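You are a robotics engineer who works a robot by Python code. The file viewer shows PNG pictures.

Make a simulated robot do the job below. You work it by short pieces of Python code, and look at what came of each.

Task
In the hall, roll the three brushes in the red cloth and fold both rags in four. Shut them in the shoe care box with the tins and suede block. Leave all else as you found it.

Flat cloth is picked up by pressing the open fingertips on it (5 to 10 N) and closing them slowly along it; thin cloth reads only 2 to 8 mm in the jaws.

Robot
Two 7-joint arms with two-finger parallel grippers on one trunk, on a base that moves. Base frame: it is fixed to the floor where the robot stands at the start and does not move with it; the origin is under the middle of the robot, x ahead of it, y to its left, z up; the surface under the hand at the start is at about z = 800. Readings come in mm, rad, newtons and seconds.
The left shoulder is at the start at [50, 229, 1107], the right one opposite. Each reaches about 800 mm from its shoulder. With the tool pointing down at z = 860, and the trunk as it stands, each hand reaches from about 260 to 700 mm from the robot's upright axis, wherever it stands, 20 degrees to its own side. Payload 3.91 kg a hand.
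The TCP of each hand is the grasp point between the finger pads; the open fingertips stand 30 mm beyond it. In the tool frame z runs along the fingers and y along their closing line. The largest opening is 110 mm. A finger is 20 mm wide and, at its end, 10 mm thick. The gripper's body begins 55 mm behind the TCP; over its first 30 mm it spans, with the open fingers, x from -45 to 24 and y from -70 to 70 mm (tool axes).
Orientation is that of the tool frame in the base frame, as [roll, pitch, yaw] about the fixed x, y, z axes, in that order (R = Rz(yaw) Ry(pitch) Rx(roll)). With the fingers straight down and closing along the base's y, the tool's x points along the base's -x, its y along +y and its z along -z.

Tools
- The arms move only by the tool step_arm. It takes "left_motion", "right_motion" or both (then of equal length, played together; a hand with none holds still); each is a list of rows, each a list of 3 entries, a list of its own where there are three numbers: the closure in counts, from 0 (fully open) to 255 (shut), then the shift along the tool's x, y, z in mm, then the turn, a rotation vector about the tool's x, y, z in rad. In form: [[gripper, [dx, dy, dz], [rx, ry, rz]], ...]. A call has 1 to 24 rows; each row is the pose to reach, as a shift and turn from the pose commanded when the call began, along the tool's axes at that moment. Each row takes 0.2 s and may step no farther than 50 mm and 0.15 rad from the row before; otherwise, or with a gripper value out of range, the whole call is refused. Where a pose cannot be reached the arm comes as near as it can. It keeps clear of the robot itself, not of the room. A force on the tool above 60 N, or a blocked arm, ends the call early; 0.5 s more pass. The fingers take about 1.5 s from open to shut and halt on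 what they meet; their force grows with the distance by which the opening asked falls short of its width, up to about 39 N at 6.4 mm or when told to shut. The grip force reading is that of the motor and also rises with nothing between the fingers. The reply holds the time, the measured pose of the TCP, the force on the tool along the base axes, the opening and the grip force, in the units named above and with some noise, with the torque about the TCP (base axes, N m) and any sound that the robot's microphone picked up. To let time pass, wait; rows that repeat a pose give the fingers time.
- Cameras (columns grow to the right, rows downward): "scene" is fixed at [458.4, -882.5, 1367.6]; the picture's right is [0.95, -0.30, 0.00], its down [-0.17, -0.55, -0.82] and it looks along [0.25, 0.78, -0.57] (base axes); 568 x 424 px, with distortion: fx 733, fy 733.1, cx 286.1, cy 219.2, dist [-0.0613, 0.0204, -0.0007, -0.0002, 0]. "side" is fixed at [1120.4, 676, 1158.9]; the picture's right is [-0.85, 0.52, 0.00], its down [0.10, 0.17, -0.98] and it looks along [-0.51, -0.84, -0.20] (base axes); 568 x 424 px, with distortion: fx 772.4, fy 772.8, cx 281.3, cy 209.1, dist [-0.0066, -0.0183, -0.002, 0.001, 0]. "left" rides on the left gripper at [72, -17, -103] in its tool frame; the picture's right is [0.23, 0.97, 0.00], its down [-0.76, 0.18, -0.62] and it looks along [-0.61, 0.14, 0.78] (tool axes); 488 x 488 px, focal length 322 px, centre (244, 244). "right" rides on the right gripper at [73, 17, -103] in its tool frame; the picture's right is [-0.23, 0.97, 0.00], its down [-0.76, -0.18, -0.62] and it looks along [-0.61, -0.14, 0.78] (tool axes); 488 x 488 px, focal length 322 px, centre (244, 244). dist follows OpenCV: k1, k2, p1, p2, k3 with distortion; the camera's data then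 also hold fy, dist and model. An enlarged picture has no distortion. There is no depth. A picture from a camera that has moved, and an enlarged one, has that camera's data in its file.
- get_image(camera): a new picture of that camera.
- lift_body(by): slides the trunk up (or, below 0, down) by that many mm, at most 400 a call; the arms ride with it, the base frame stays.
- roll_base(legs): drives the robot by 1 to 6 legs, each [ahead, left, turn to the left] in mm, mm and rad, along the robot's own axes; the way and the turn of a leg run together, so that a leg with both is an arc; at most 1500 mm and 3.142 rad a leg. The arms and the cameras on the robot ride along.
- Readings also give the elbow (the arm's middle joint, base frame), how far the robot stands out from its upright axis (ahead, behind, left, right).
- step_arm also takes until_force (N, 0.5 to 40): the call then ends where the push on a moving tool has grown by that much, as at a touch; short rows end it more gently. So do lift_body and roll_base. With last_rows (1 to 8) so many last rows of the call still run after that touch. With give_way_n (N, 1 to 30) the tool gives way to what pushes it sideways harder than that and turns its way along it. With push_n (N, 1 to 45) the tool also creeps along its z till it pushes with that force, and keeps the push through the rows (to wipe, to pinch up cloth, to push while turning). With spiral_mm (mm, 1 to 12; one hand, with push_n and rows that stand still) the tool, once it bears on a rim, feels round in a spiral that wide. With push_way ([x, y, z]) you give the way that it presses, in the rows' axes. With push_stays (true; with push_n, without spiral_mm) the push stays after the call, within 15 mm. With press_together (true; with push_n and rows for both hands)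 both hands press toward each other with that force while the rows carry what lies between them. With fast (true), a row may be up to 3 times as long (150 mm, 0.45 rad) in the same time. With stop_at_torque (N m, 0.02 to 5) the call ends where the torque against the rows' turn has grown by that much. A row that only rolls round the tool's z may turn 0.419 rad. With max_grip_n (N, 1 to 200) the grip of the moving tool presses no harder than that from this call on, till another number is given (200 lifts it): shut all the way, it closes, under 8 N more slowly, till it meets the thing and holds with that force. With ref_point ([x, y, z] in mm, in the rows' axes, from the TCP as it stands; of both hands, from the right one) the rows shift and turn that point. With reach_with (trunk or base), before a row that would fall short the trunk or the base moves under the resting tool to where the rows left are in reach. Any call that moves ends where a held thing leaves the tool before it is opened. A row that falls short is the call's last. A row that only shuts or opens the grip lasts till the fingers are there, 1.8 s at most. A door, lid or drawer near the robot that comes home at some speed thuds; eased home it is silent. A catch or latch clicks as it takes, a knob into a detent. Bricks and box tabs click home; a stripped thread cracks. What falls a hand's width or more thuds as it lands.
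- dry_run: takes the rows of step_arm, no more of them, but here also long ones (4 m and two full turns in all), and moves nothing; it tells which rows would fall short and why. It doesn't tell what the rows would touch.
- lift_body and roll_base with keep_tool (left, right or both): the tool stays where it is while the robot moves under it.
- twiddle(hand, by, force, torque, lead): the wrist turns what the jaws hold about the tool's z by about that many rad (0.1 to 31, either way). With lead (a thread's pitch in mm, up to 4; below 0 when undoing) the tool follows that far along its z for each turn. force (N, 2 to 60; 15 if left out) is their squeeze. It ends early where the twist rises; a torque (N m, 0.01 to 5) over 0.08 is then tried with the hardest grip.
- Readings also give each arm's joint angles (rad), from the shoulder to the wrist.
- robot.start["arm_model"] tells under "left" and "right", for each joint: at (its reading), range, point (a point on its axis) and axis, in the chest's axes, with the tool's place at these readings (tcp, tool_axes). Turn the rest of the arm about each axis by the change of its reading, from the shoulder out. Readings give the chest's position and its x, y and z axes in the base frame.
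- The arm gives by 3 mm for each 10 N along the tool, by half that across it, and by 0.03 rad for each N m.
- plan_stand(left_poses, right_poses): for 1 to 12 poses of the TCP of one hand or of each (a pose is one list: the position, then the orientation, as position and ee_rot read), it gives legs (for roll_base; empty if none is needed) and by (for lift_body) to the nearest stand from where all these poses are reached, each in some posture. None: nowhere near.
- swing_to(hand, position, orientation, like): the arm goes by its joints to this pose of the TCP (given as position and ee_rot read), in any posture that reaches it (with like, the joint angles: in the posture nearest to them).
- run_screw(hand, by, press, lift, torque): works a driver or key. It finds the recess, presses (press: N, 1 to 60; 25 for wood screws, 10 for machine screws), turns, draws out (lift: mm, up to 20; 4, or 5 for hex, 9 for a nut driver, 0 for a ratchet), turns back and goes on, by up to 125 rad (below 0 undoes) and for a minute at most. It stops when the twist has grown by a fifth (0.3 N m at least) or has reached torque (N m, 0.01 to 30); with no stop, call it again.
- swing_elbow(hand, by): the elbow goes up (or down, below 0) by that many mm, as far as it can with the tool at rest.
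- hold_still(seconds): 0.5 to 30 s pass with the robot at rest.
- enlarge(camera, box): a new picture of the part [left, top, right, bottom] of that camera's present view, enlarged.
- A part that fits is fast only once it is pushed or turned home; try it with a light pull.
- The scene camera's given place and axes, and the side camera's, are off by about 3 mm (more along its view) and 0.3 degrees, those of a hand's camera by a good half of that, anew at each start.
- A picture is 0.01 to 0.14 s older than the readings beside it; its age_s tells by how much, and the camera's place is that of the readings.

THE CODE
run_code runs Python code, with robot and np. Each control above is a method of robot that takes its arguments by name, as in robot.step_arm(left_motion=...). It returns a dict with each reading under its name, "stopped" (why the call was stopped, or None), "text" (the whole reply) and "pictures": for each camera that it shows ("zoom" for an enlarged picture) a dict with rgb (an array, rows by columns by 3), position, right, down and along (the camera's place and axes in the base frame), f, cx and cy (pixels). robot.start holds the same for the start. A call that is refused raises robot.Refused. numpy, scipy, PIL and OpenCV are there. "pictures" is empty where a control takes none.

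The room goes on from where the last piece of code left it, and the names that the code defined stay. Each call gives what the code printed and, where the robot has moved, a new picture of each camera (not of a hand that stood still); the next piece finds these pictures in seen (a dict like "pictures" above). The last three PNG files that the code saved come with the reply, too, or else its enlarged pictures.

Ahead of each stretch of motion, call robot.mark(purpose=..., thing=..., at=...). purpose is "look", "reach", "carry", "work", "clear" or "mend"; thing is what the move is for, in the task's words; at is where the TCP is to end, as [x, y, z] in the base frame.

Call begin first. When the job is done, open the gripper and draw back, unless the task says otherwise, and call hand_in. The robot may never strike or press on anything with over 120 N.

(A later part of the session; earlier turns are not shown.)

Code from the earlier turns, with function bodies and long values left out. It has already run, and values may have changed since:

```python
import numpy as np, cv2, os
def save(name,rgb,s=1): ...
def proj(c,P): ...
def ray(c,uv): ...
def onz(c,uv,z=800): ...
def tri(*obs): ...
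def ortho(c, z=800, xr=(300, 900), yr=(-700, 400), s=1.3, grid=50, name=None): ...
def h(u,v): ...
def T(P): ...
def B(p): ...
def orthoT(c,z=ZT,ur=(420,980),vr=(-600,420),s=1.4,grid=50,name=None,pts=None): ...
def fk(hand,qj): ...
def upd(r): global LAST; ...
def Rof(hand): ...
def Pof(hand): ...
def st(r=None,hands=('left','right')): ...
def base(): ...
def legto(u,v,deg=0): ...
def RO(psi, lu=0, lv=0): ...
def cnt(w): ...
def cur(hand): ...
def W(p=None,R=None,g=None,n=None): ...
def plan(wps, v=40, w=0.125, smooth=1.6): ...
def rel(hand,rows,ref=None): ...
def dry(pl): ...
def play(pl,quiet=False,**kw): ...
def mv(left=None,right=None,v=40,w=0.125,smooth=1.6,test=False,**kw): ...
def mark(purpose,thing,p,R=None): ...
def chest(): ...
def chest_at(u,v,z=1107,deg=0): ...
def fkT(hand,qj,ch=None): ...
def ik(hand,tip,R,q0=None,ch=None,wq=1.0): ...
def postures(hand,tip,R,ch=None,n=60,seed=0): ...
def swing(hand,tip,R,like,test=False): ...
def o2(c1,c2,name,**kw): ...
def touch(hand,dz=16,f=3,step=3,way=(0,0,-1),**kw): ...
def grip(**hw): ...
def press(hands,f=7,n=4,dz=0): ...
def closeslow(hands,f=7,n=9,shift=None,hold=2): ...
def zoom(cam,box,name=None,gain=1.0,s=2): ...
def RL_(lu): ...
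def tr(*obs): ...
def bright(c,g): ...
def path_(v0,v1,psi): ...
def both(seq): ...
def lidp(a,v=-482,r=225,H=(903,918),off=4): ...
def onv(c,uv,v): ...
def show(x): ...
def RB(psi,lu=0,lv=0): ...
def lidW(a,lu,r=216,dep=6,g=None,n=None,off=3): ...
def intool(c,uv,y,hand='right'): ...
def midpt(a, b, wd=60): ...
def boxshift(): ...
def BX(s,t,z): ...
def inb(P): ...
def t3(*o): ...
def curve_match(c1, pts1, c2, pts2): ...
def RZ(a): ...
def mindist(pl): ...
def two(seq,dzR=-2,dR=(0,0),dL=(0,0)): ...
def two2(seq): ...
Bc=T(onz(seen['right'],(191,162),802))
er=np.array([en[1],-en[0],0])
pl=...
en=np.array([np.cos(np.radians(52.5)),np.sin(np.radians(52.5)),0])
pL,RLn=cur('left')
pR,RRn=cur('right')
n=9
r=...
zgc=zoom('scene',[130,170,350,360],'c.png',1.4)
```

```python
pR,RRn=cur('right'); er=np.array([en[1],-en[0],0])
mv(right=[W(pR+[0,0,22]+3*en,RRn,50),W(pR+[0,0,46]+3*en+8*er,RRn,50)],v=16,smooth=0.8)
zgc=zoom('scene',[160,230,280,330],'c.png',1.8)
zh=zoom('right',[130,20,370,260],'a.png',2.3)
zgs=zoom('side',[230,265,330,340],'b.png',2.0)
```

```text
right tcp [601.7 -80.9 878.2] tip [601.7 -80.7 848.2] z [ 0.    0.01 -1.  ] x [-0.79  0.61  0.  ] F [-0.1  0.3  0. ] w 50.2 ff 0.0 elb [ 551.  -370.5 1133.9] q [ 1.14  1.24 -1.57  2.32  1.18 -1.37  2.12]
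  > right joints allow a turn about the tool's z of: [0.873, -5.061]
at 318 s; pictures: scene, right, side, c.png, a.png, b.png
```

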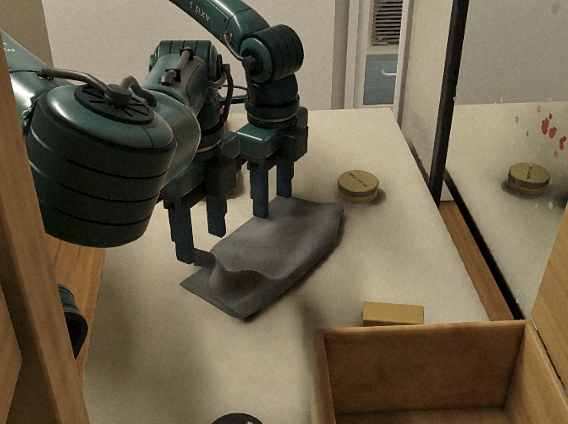

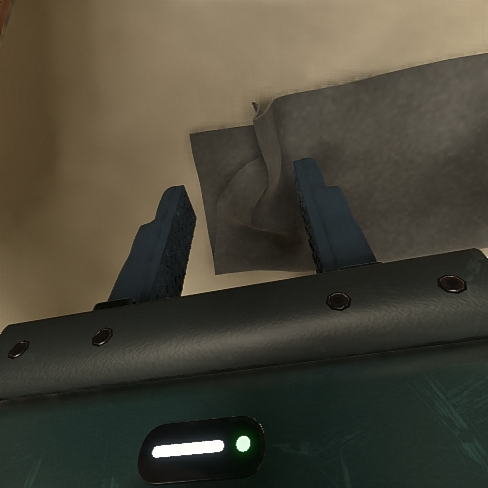

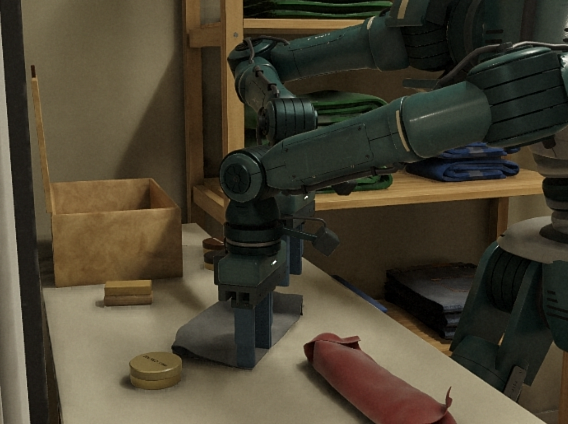

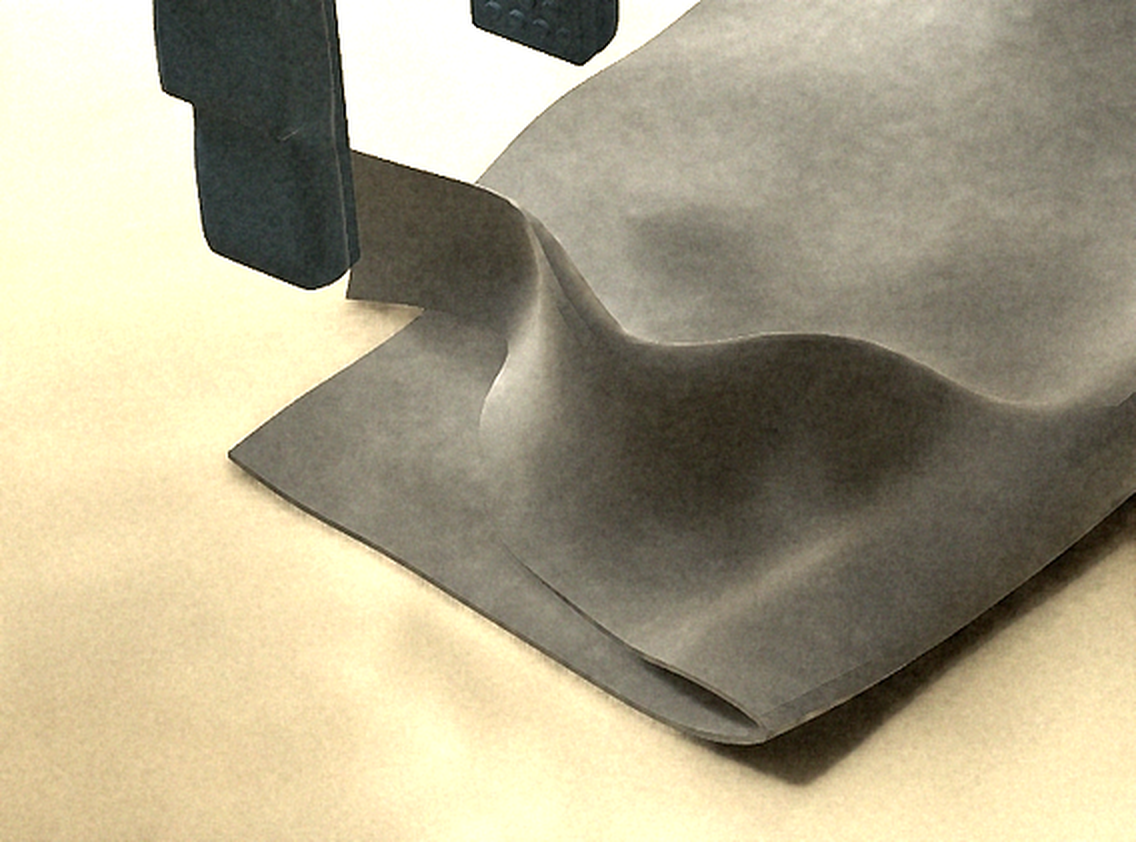

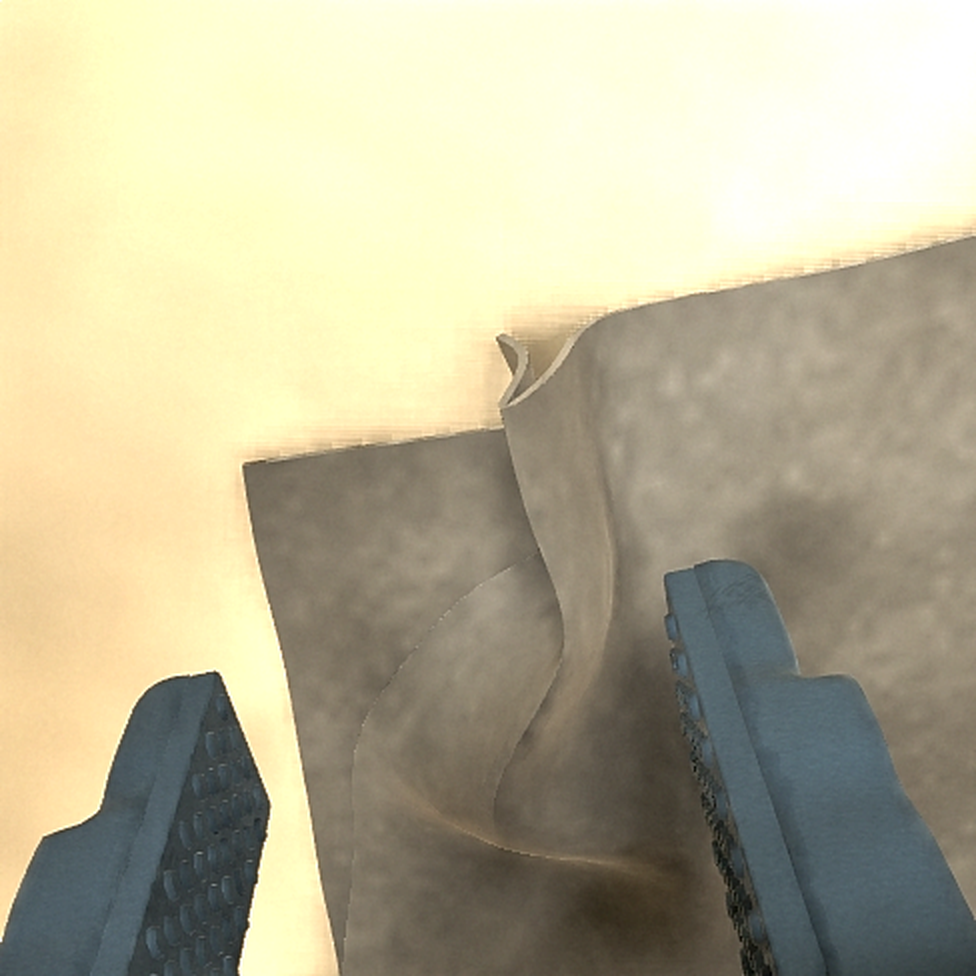

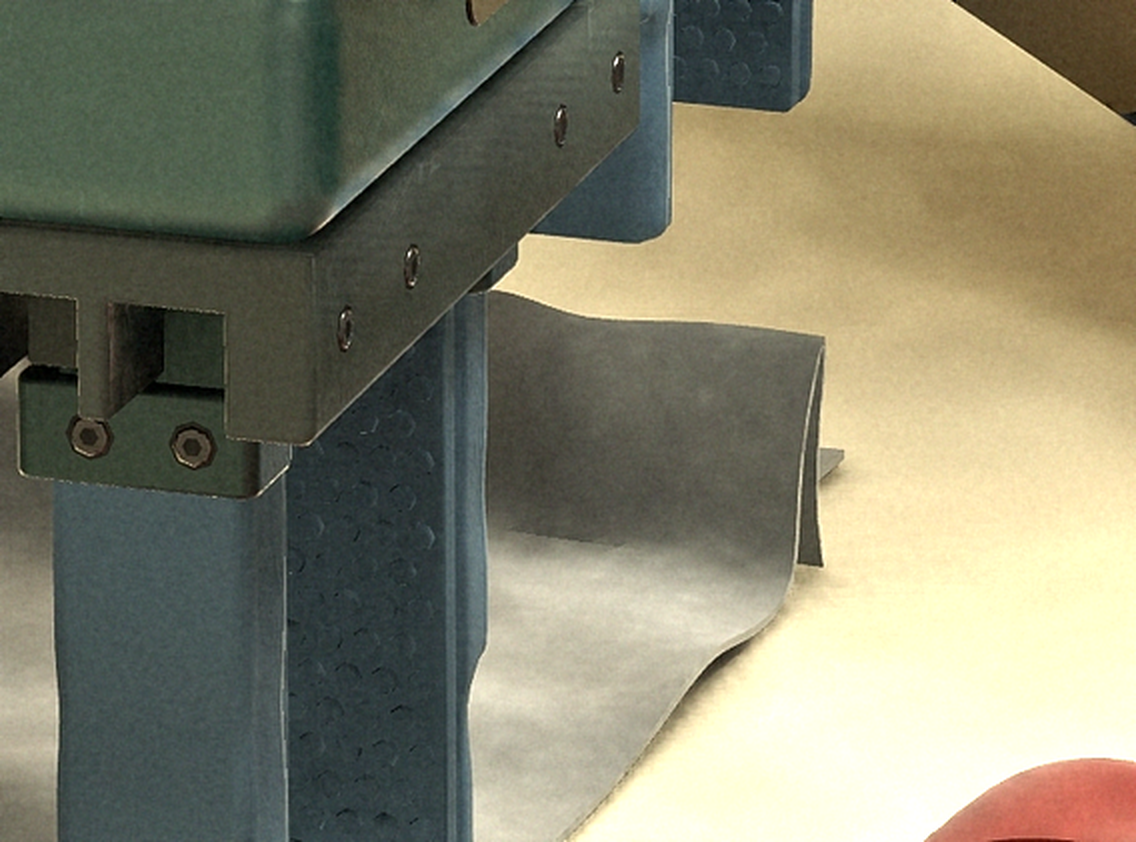

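```python
Bc=T(onz(zh,h(244,464),802)); 
def cc(P): P=np.asarray(P)-Bc; return np.array([P@en,P@er,P[2]+802]).round(1)
print(Bc,cc(T(onz(zh,h(340,950),802))),cc(T(onz(zh,h(503,430),802))))
print('corner',cc(t3((zgc,h(348,297)),(zh,h(500,335)))[0]),t3((zgc,h(348,297)),(zh,h(500,335)))[1])
print('apex0',cc(t3((zgs,h(822,340)),(zh,h(503,405)))[0]))
print('side edge',[cc(T(onz(zh,h(*p),804))) for p in ((540,550),(480,585),(420,645),(365,720),(352,800),(345,950))])
print('side edge sc',[cc(T(onz(zgc,h(*p),804))) for p in ((420,308),(505,340),(482,420),(495,530),(640,658),(762,728))])
for x in curve_match(zh,[(520,480),(545,560),(563,640),(540,705),(500,780),(495,830)],zgc,[(352,150),(480,185),(520,205),(560,255),(620,335),(700,345),(800,333),(900,360),(1030,405)]): print('ridge',cc(x[0]),x[1])
print('top front edge',[cc(T(onz(zh,h(*p),803))) for p in ((610,312),(760,285),(970,238))])
print('hand',cc(cur('right')[0]),'left',cc(cur('left')[0]))
```

```text
[571.3 -90.8 802. ] [-12.4  86.4 802. ] [ 35.4   3.8 802. ]
corner [ 38.3  -8.2 804. ] [0.6 0.6]
apex0 [ 37.4  -8.7 833.3]
side edge [array([ 37.1,  20.7, 804. ]), array([ 27.6,  23.8, 804. ]), array([ 16.8,  31. , 804. ]), array([  5.4,  41.2, 804. ]), array([-7.00e-01,  5.50e+01,  8.04e+02]), array([-10.9,  85. , 804. ])]
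side edge sc [array([ 42.2,   2.6, 804. ]), array([ 42.8,  17.7, 804. ]), array([ 26.5,  25.7, 804. ]), array([  8.2,  41.6, 804. ]), array([ -2.7,  74.2, 804. ]), array([ -5.5,  96.2, 804. ])]
ridge [ 37.4  -0.9 834.1] 0.1
ridge [ 38.5   9.1 834.3] 0.1
ridge [ 38.6  19.2 835.5] 0.0
ridge [ 34.4  25.1 839.4] 0.0
ridge [ 27.9  30.5 845.7] 0.0
ridge [ 25.8  37.1 846.4] 0.0
top front edge [array([ 52. ,  -7.9, 803. ]), array([ 70.7,  -6.6, 803. ]), array([ 96.4,  -5.9, 803. ])]
hand [ 26.5  18.  848.2] left [206.6   2.9 801.6]
at 318 s; pictures: none, as the robot has not moved
```

```python
def CN(n_,r_,z_): return np.array([*(Bc+n_*en+r_*er)[:2],z_])
def fing(no,ni,r_,z_,R=None): return (CN((no+ni)/2,r_,z_),RRn if R is None else R,ni-no)
mark('mend','grey rag',CN(28,38,803))
rows=[fing(12,62,30,848),fing(24,64,40,846),fing(26,64,40,838),fing(24,64,40,828),fing(21,64,39,818),fing(18,64,38,810),fing(16,64,38,805),fing(16,64,38,805)]
play(dict(right=rows))
pR=cur('right')[0]; z0=pR[2]
r=play(dict(right=[fing(16,64,38,z0)]*2+[fing(16-3*i,64,38-0.5*i,z0) for i in range(1,8)]),push_n=3)
zgc=zoom('scene',[160,230,280,330],'c.png',1.8)
zh=zoom('right',[110,20,390,300],'a.png',2.3)
```

```text
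right tcp [625.5 -82.5 835. ] tip [625.5 -82.4 805. ] z [-0.  0. -1.] x [-0.79  0.61  0.  ] F [-0.   0.2  0. ] w 45.6 ff 0.1 elb [ 556.8 -359.9 1118. ] q [ 1.06  1.18 -1.59  2.16  1.12 -1.28  2.05]
  > right joints allow a turn about the tool's z of: [0.873, -5.061]
right tcp [616.8 -88.2 833.6] tip [617.2 -88.  803.6] z [ 0.01  0.01 -1.  ] x [-0.79  0.62 -0.  ] F [1.3 1.5 3.2] w 69.1 ff 0.1 elb [ 550.3 -366.7 1119.8] q [ 1.04  1.21 -1.59  2.2   1.09 -1.26  2.07]
  > right joints allow a turn about the tool's z of: [0.873, -5.061]
at 322 s; pictures: scene, right, side, c.png, a.png
```

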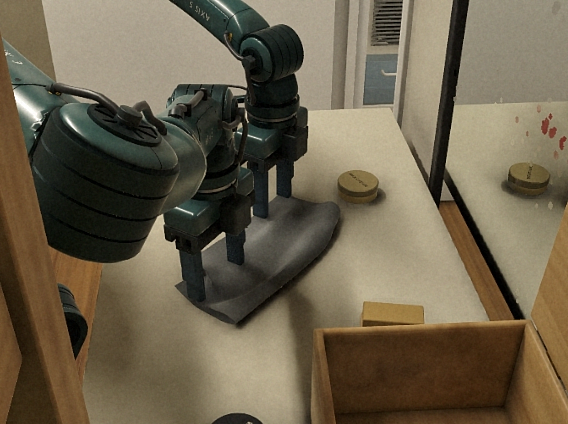

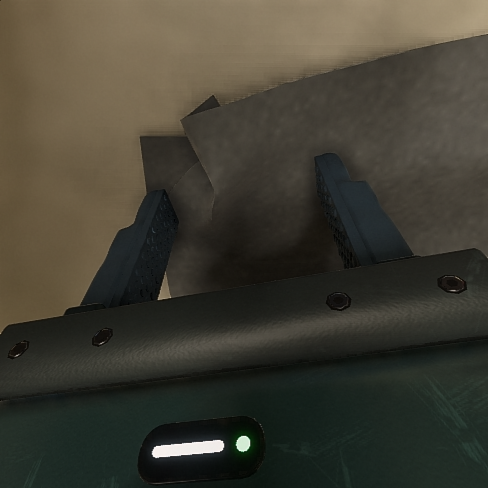

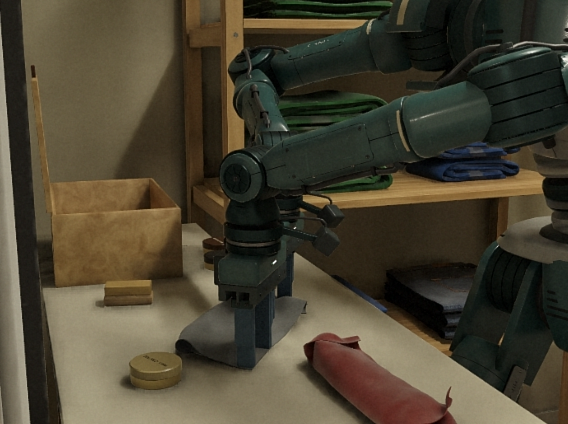

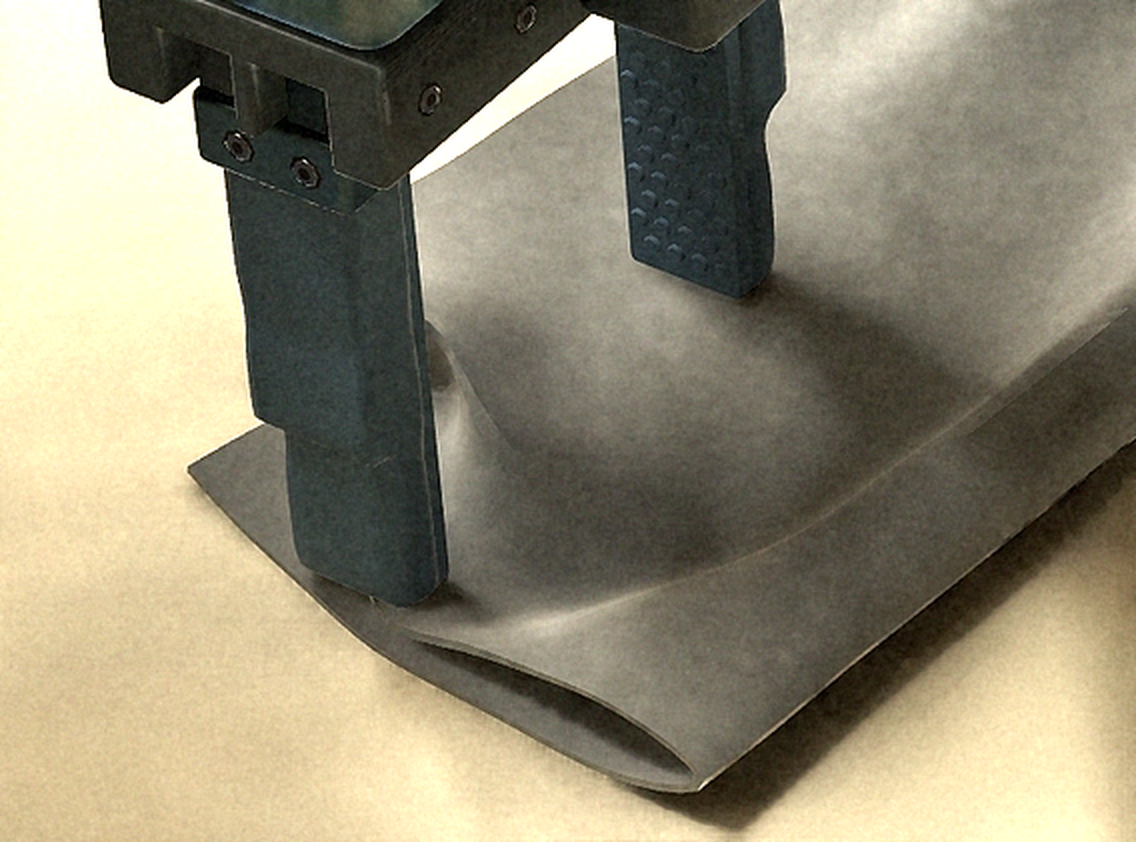

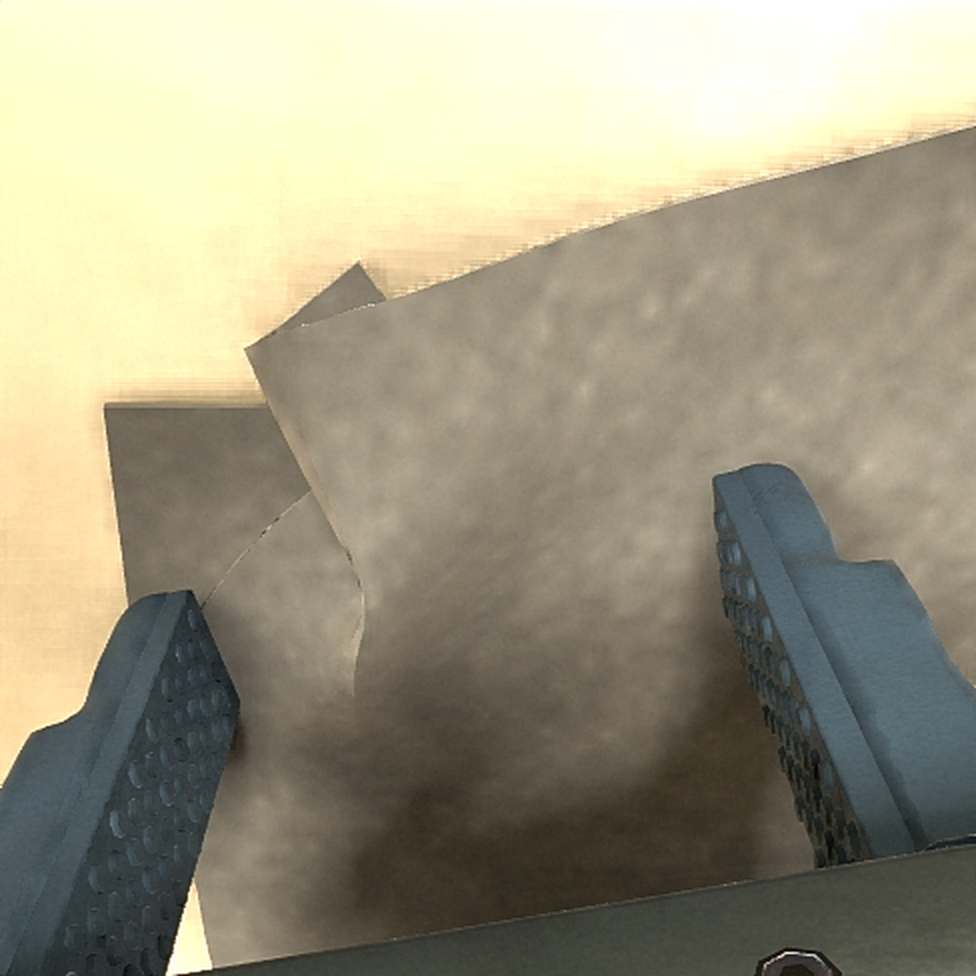

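```python
zgs=zoom('side',[250,280,330,340],'b.png',2.0)
print('tip',cc(T(onz(zh,h(358,262),802.5))),'cross',cc(T(onz(zh,h(385,300),803))),cc(T(onz(zh,h(290,315),805))))
for z in (804,810,816): print(z,'apex',cc(T(onz(zh,h(246,348),z))),'edge',cc(T(onz(zh,h(385,300),z))),cc(T(onz(zh,h(600,225),z))))
print('Bc now',cc(T(onz(zh,h(105,405),802))))
orthoT(bright(zh,2.2),803,(540,660),(-140,-20),7,10,'a.png')
```

```text
tip [ 28.5  -9.7 802.5] cross [ 30.3  -5.4 803. ] [ 19.8  -6.9 805. ]
804 apex [ 13.6  -4.3 804. ] edge [ 30.4  -5.6 804. ] [ 55.   -7.4 804. ]
810 apex [ 15.   -5.9 810. ] edge [ 31.1  -7.1 810. ] [ 54.7  -8.9 810. ]
816 apex [ 16.5  -7.5 816. ] edge [ 31.9  -8.6 816. ] [ 54.2 -10.3 816. ]
Bc now [ -5.6  -1.6 802. ]
at 322 s; pictures: b.png, a.png
```

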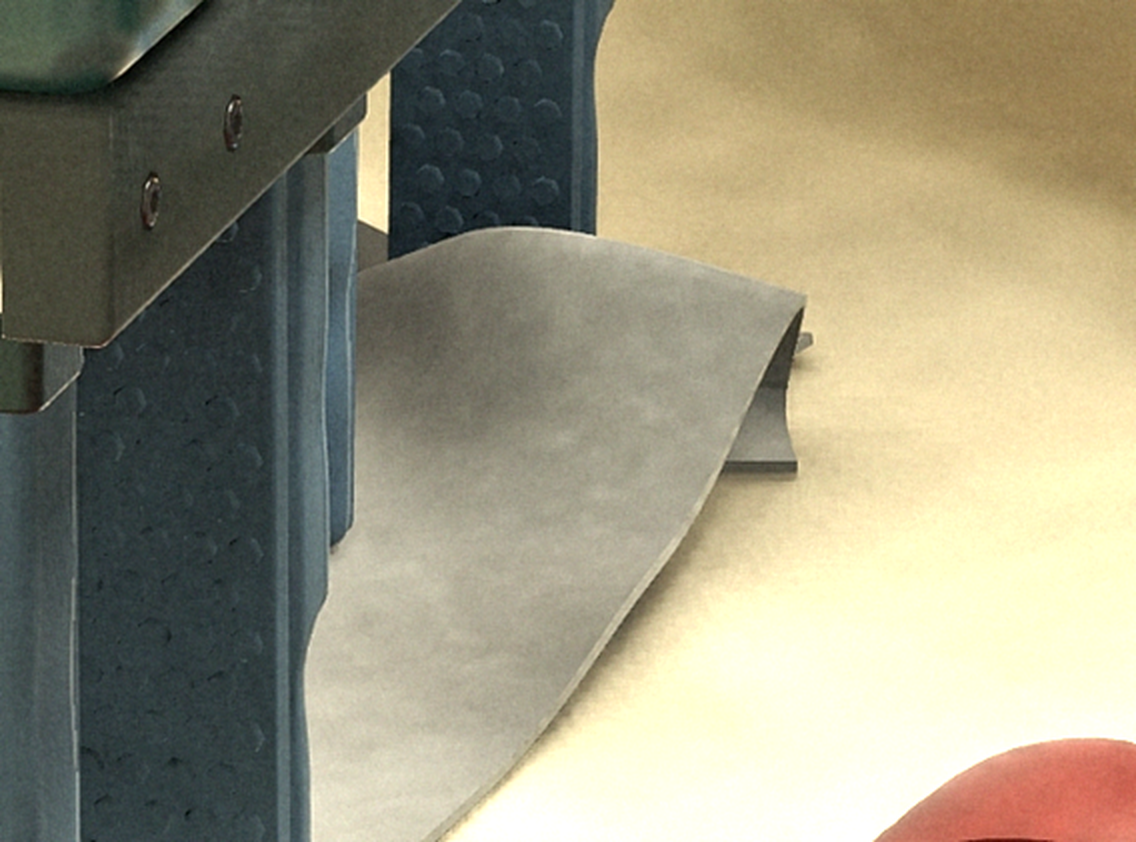

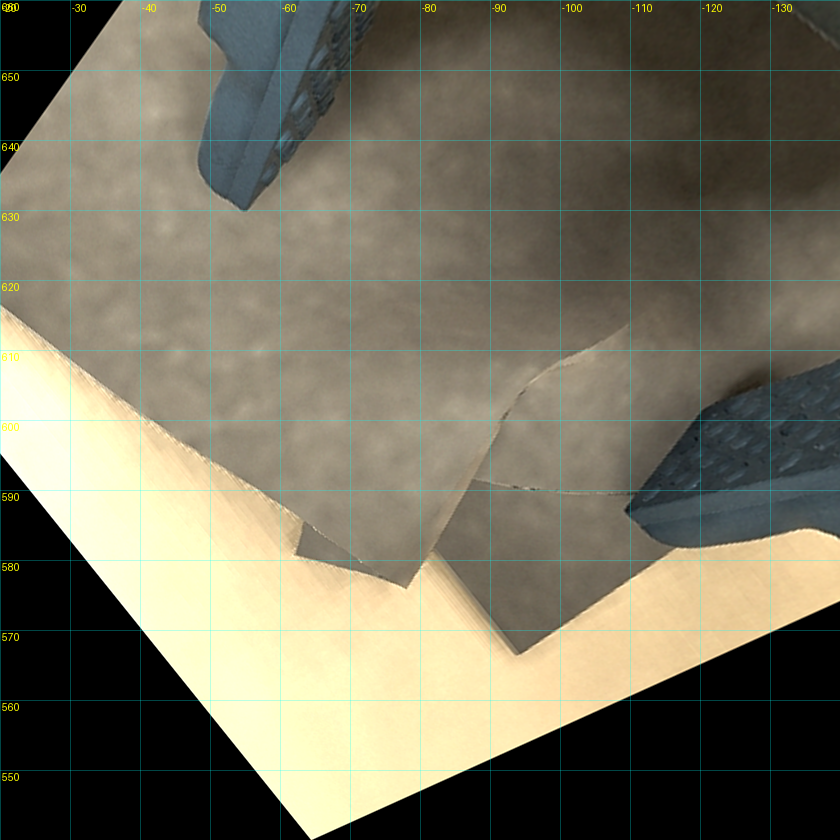

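```python
mark('mend','grey rag',CN(70,4,824))
rows=[fing(-5,66,33,811),fing(-4,72,22,819),fing(0,78,10,821),fing(8,84,4,821),fing(16,88,4,821),fing(23,92,4,822),fing(30,94,4,823),fing(36,96,4,823),fing(42,98,4,822),fing(46,98,4,822),fing(46,98,4,822)]
play(dict(right=rows))
zgc=zoom('scene',[160,230,280,330],'c.png',1.8)
zh=zoom('right',[90,60,370,340],'a.png',2.3)
zgs=zoom('side',[250,280,330,340],'b.png',2.0)
```

```text
right tcp [618.2 -35.7 850.4] tip [618.3 -35.6 820.4] z [ 0.  0. -1.] x [-0.8   0.61  0.  ] F [ 0.1  0.  -0.3] w 52.1 ff 0.0 elb [ 582.9 -328.  1103. ] q [ 1.08  1.04 -1.54  2.17  1.13 -1.38  2.16]
  > right joints allow a turn about the tool's z of: [0.873, -5.236]
at 325 s; pictures: scene, right, side, c.png, a.png, b.png
```

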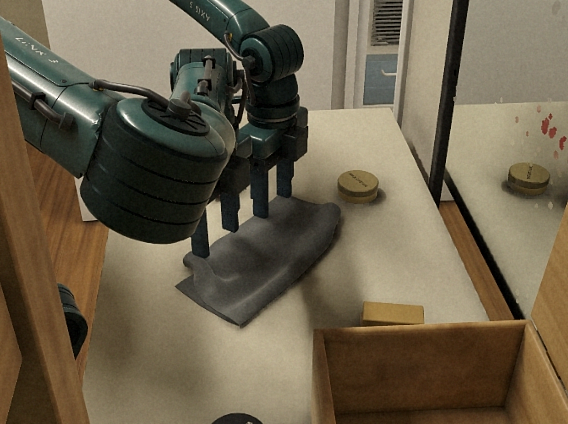

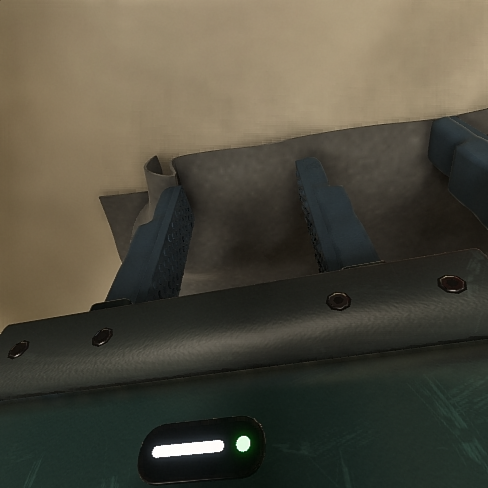

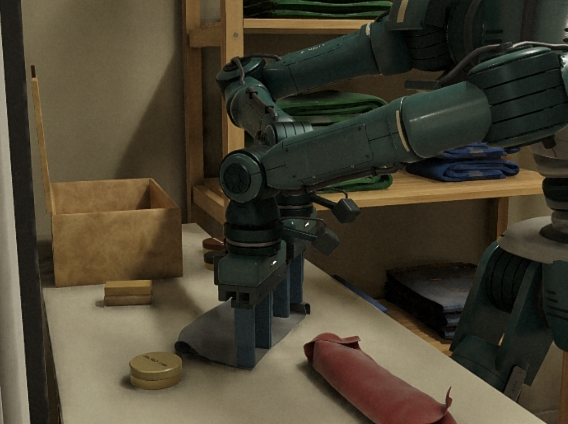

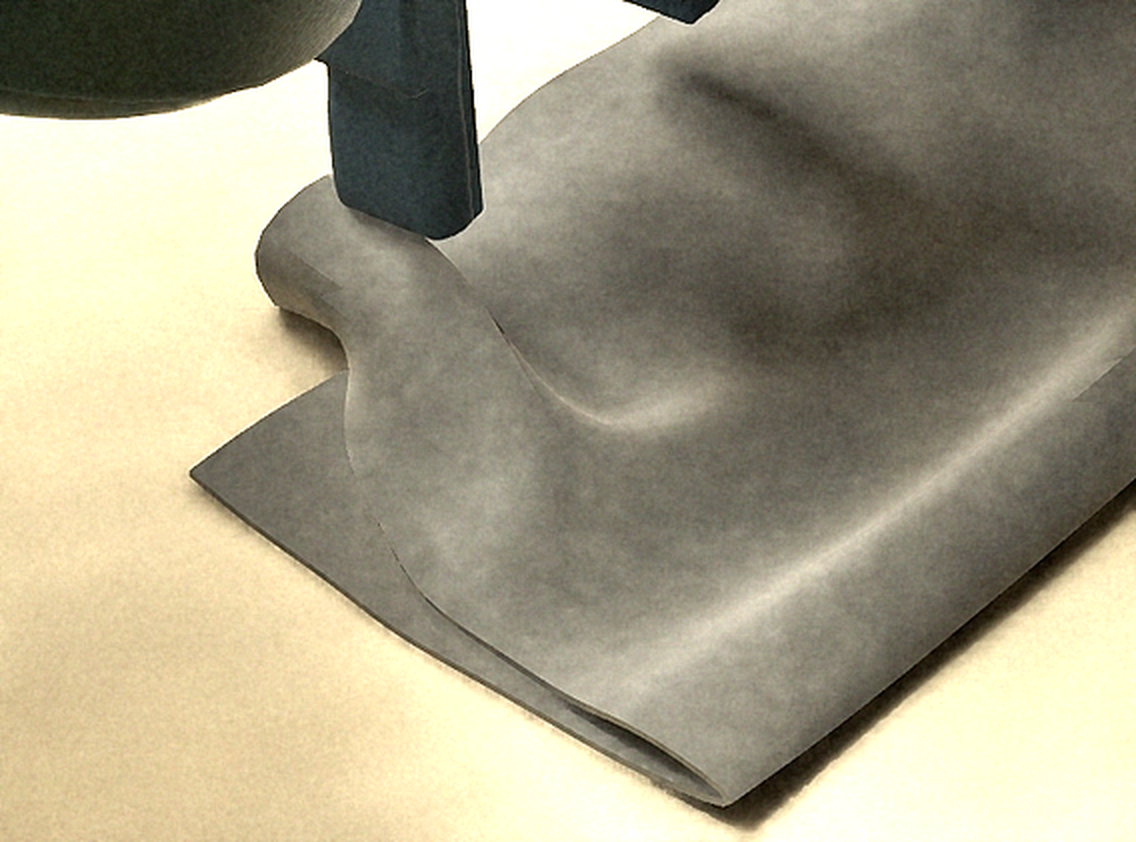

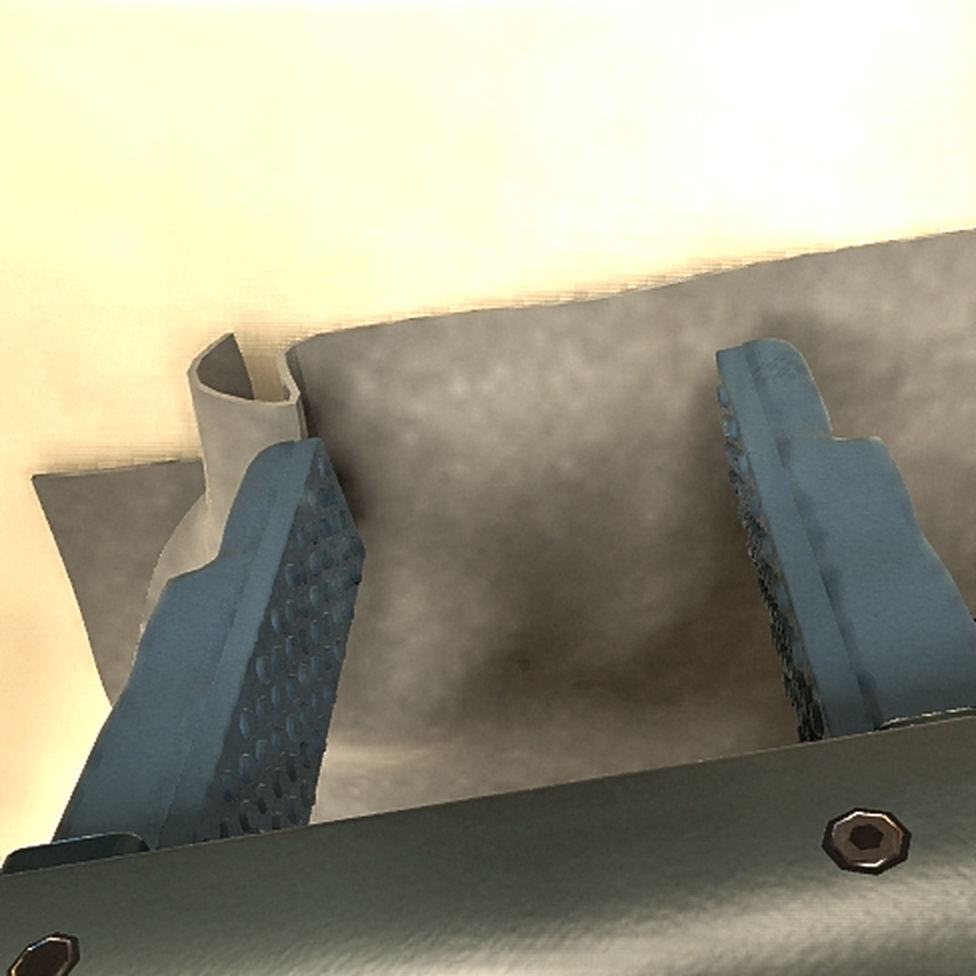

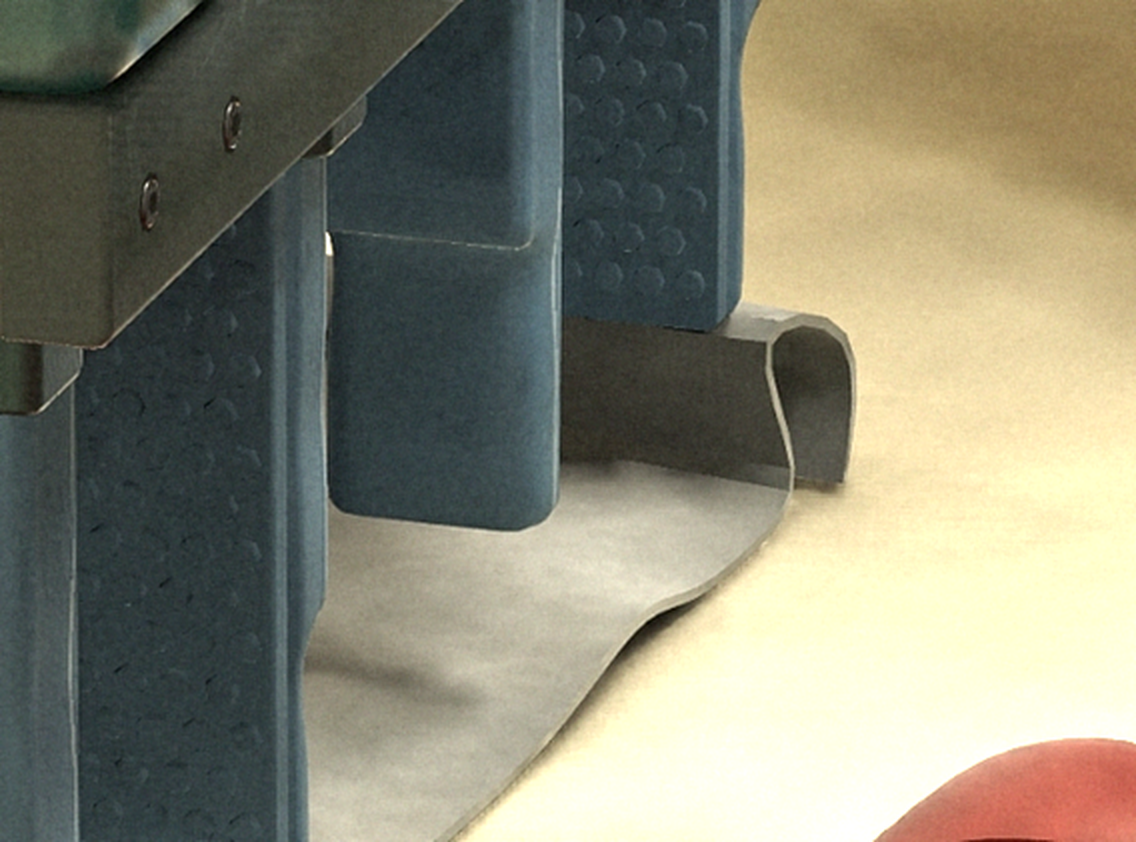

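```python
rows=[fing(46+3*i,98-3*i,4,z_) for i,z_ in zip(range(1,7),(819.5,818.5,817.5,816,814,812))]+[fing(64,80,4,812)]
play(dict(right=rows))
zgc=zoom('scene',[160,230,280,330],'c.png',1.8)
zh=zoom('right',[90,60,370,340],'a.png',2.3)
zgs=zoom('side',[250,280,330,340],'b.png',2.0)
```

```text
right tcp [618.2 -36.8 843.4] tip [618.4 -36.4 813.4] z [ 0.01  0.01 -1.  ] x [-0.79  0.61  0.  ] F [0.3 0.1 0. ] w 16.3 ff 0.1 elb [ 580.2 -329.7 1100.9] q [ 1.06  1.04 -1.55  2.17  1.11 -1.36  2.17]
  > right joints allow a turn about the tool's z of: [0.873, -5.236]
at 327 s; pictures: scene, right, side, c.png, a.png, b.png
```

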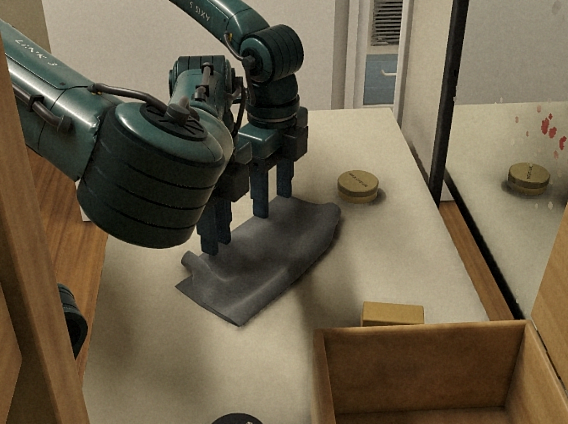

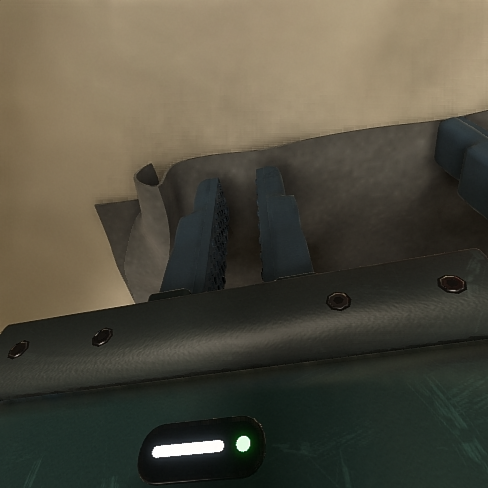

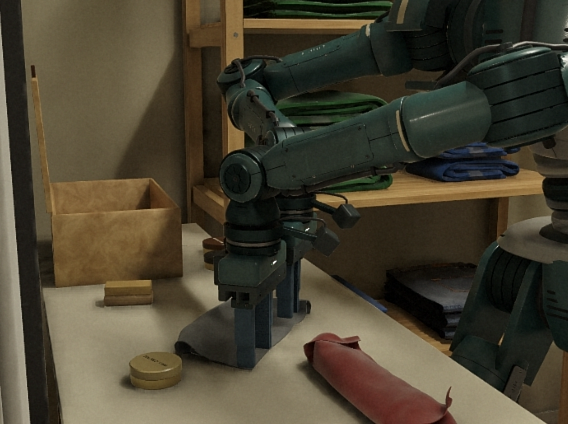

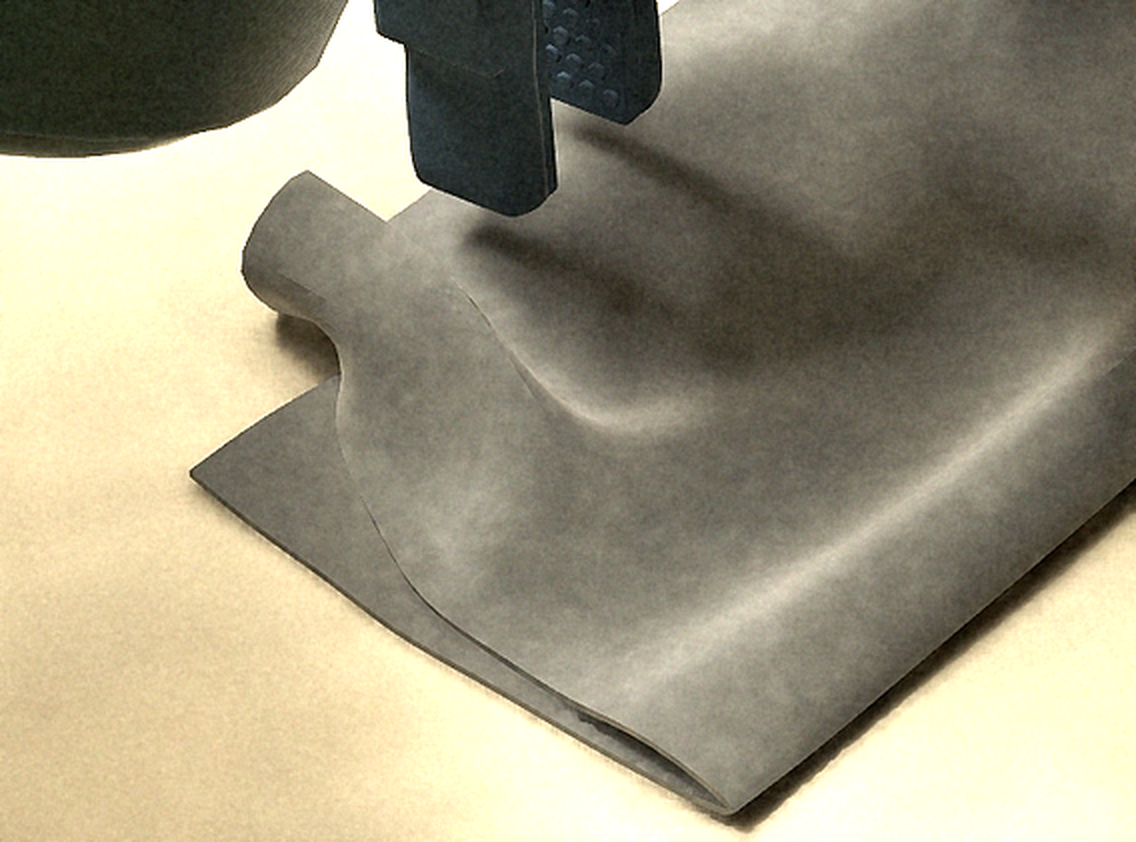

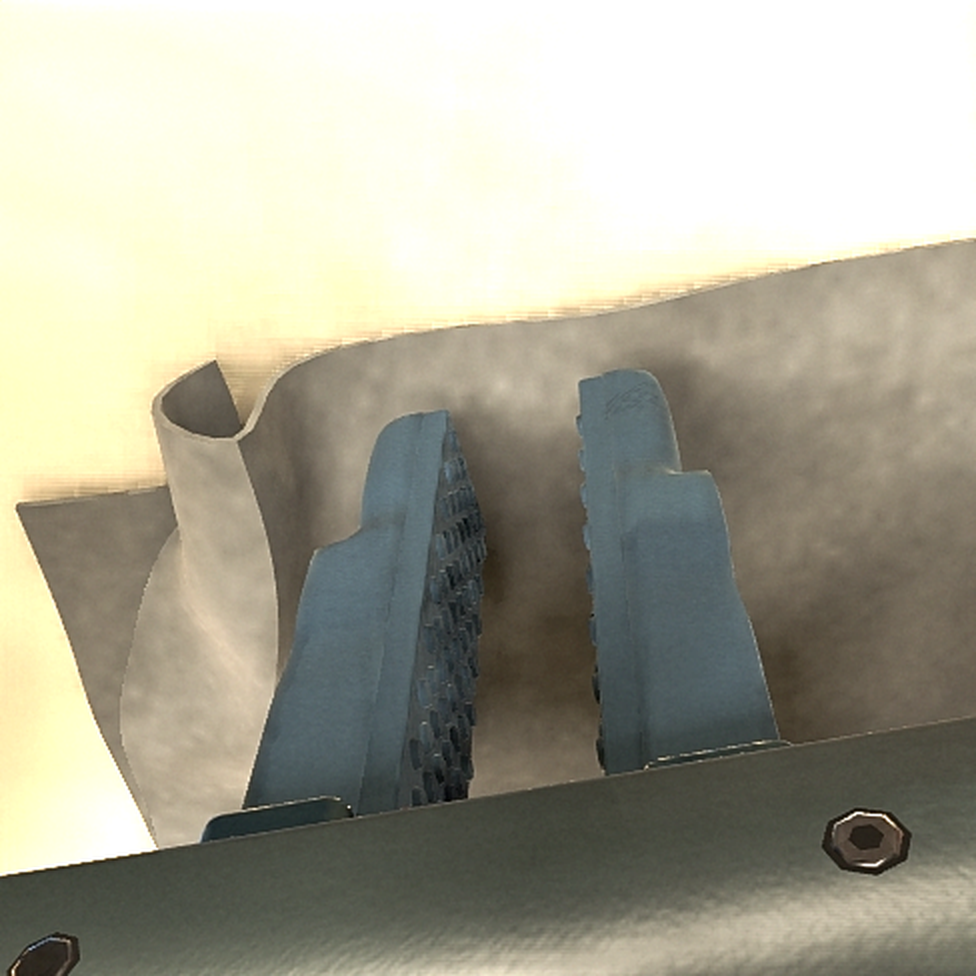

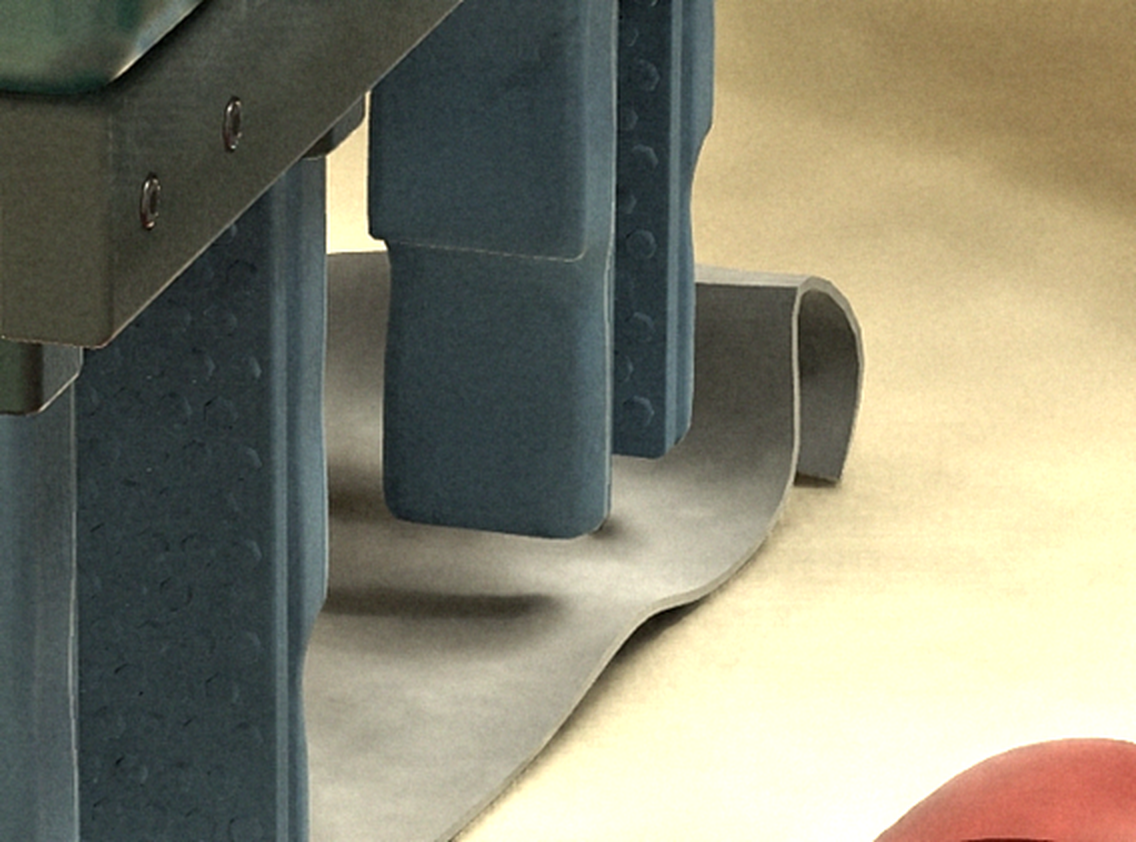

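```python
print('tip',cc(T(onz(zh,h(217,360),803))),'shoulder',cc(T(onz(zh,h(155,410),816))),'apex',cc(T(onz(zh,h(240,437),825))),cc(t3((zh,h(240,437)),(zgs,h(798,288)))[0]),cc(t3((zh,h(153,405)),(zgs,h(861,355)))[0]))
rows=[fing(60,82,3,826),fing(48,84,0,834),fing(32,86,-3,834),fing(22,88,-4,828),fing(21,88,-4,819),fing(23,88,-4,815),fing(28,90,-4,814),fing(34,92,-4,813),fing(40,94,-4,811.5),fing(46,96,-4,810),fing(50,96,-4,809),fing(50,96,-4,809)]
play(dict(right=rows))
zgc=zoom('scene',[160,230,280,330],'c.png',1.8)
zh=zoom('right',[90,60,370,340],'a.png',2.3)
zgs=zoom('side',[250,280,330,340],'b.png',2.0)
```

```text
tip [ 32.6 -16.3 803. ] shoulder [ 27.3 -16.8 816. ] apex [ 39.7 -14.7 825. ] [ 40.5 -15.1 827.3] [ 27.6 -17.5 816.8]
right tcp [612.1 -30.9 839. ] tip [612.3 -30.8 809. ] z [ 0.01  0.   -1.  ] x [-0.79  0.61 -0.  ] F [-0.2 -0.2  0.2] w 43.9 ff 0.0 elb [ 584.9 -323.2 1098. ] q [ 1.07  1.02 -1.58  2.17  1.1  -1.36  2.21]
  > right joints allow a turn about the tool's z of: [0.873, -5.411]
at 330 s; pictures: scene, right, side, c.png, a.png, b.png
```

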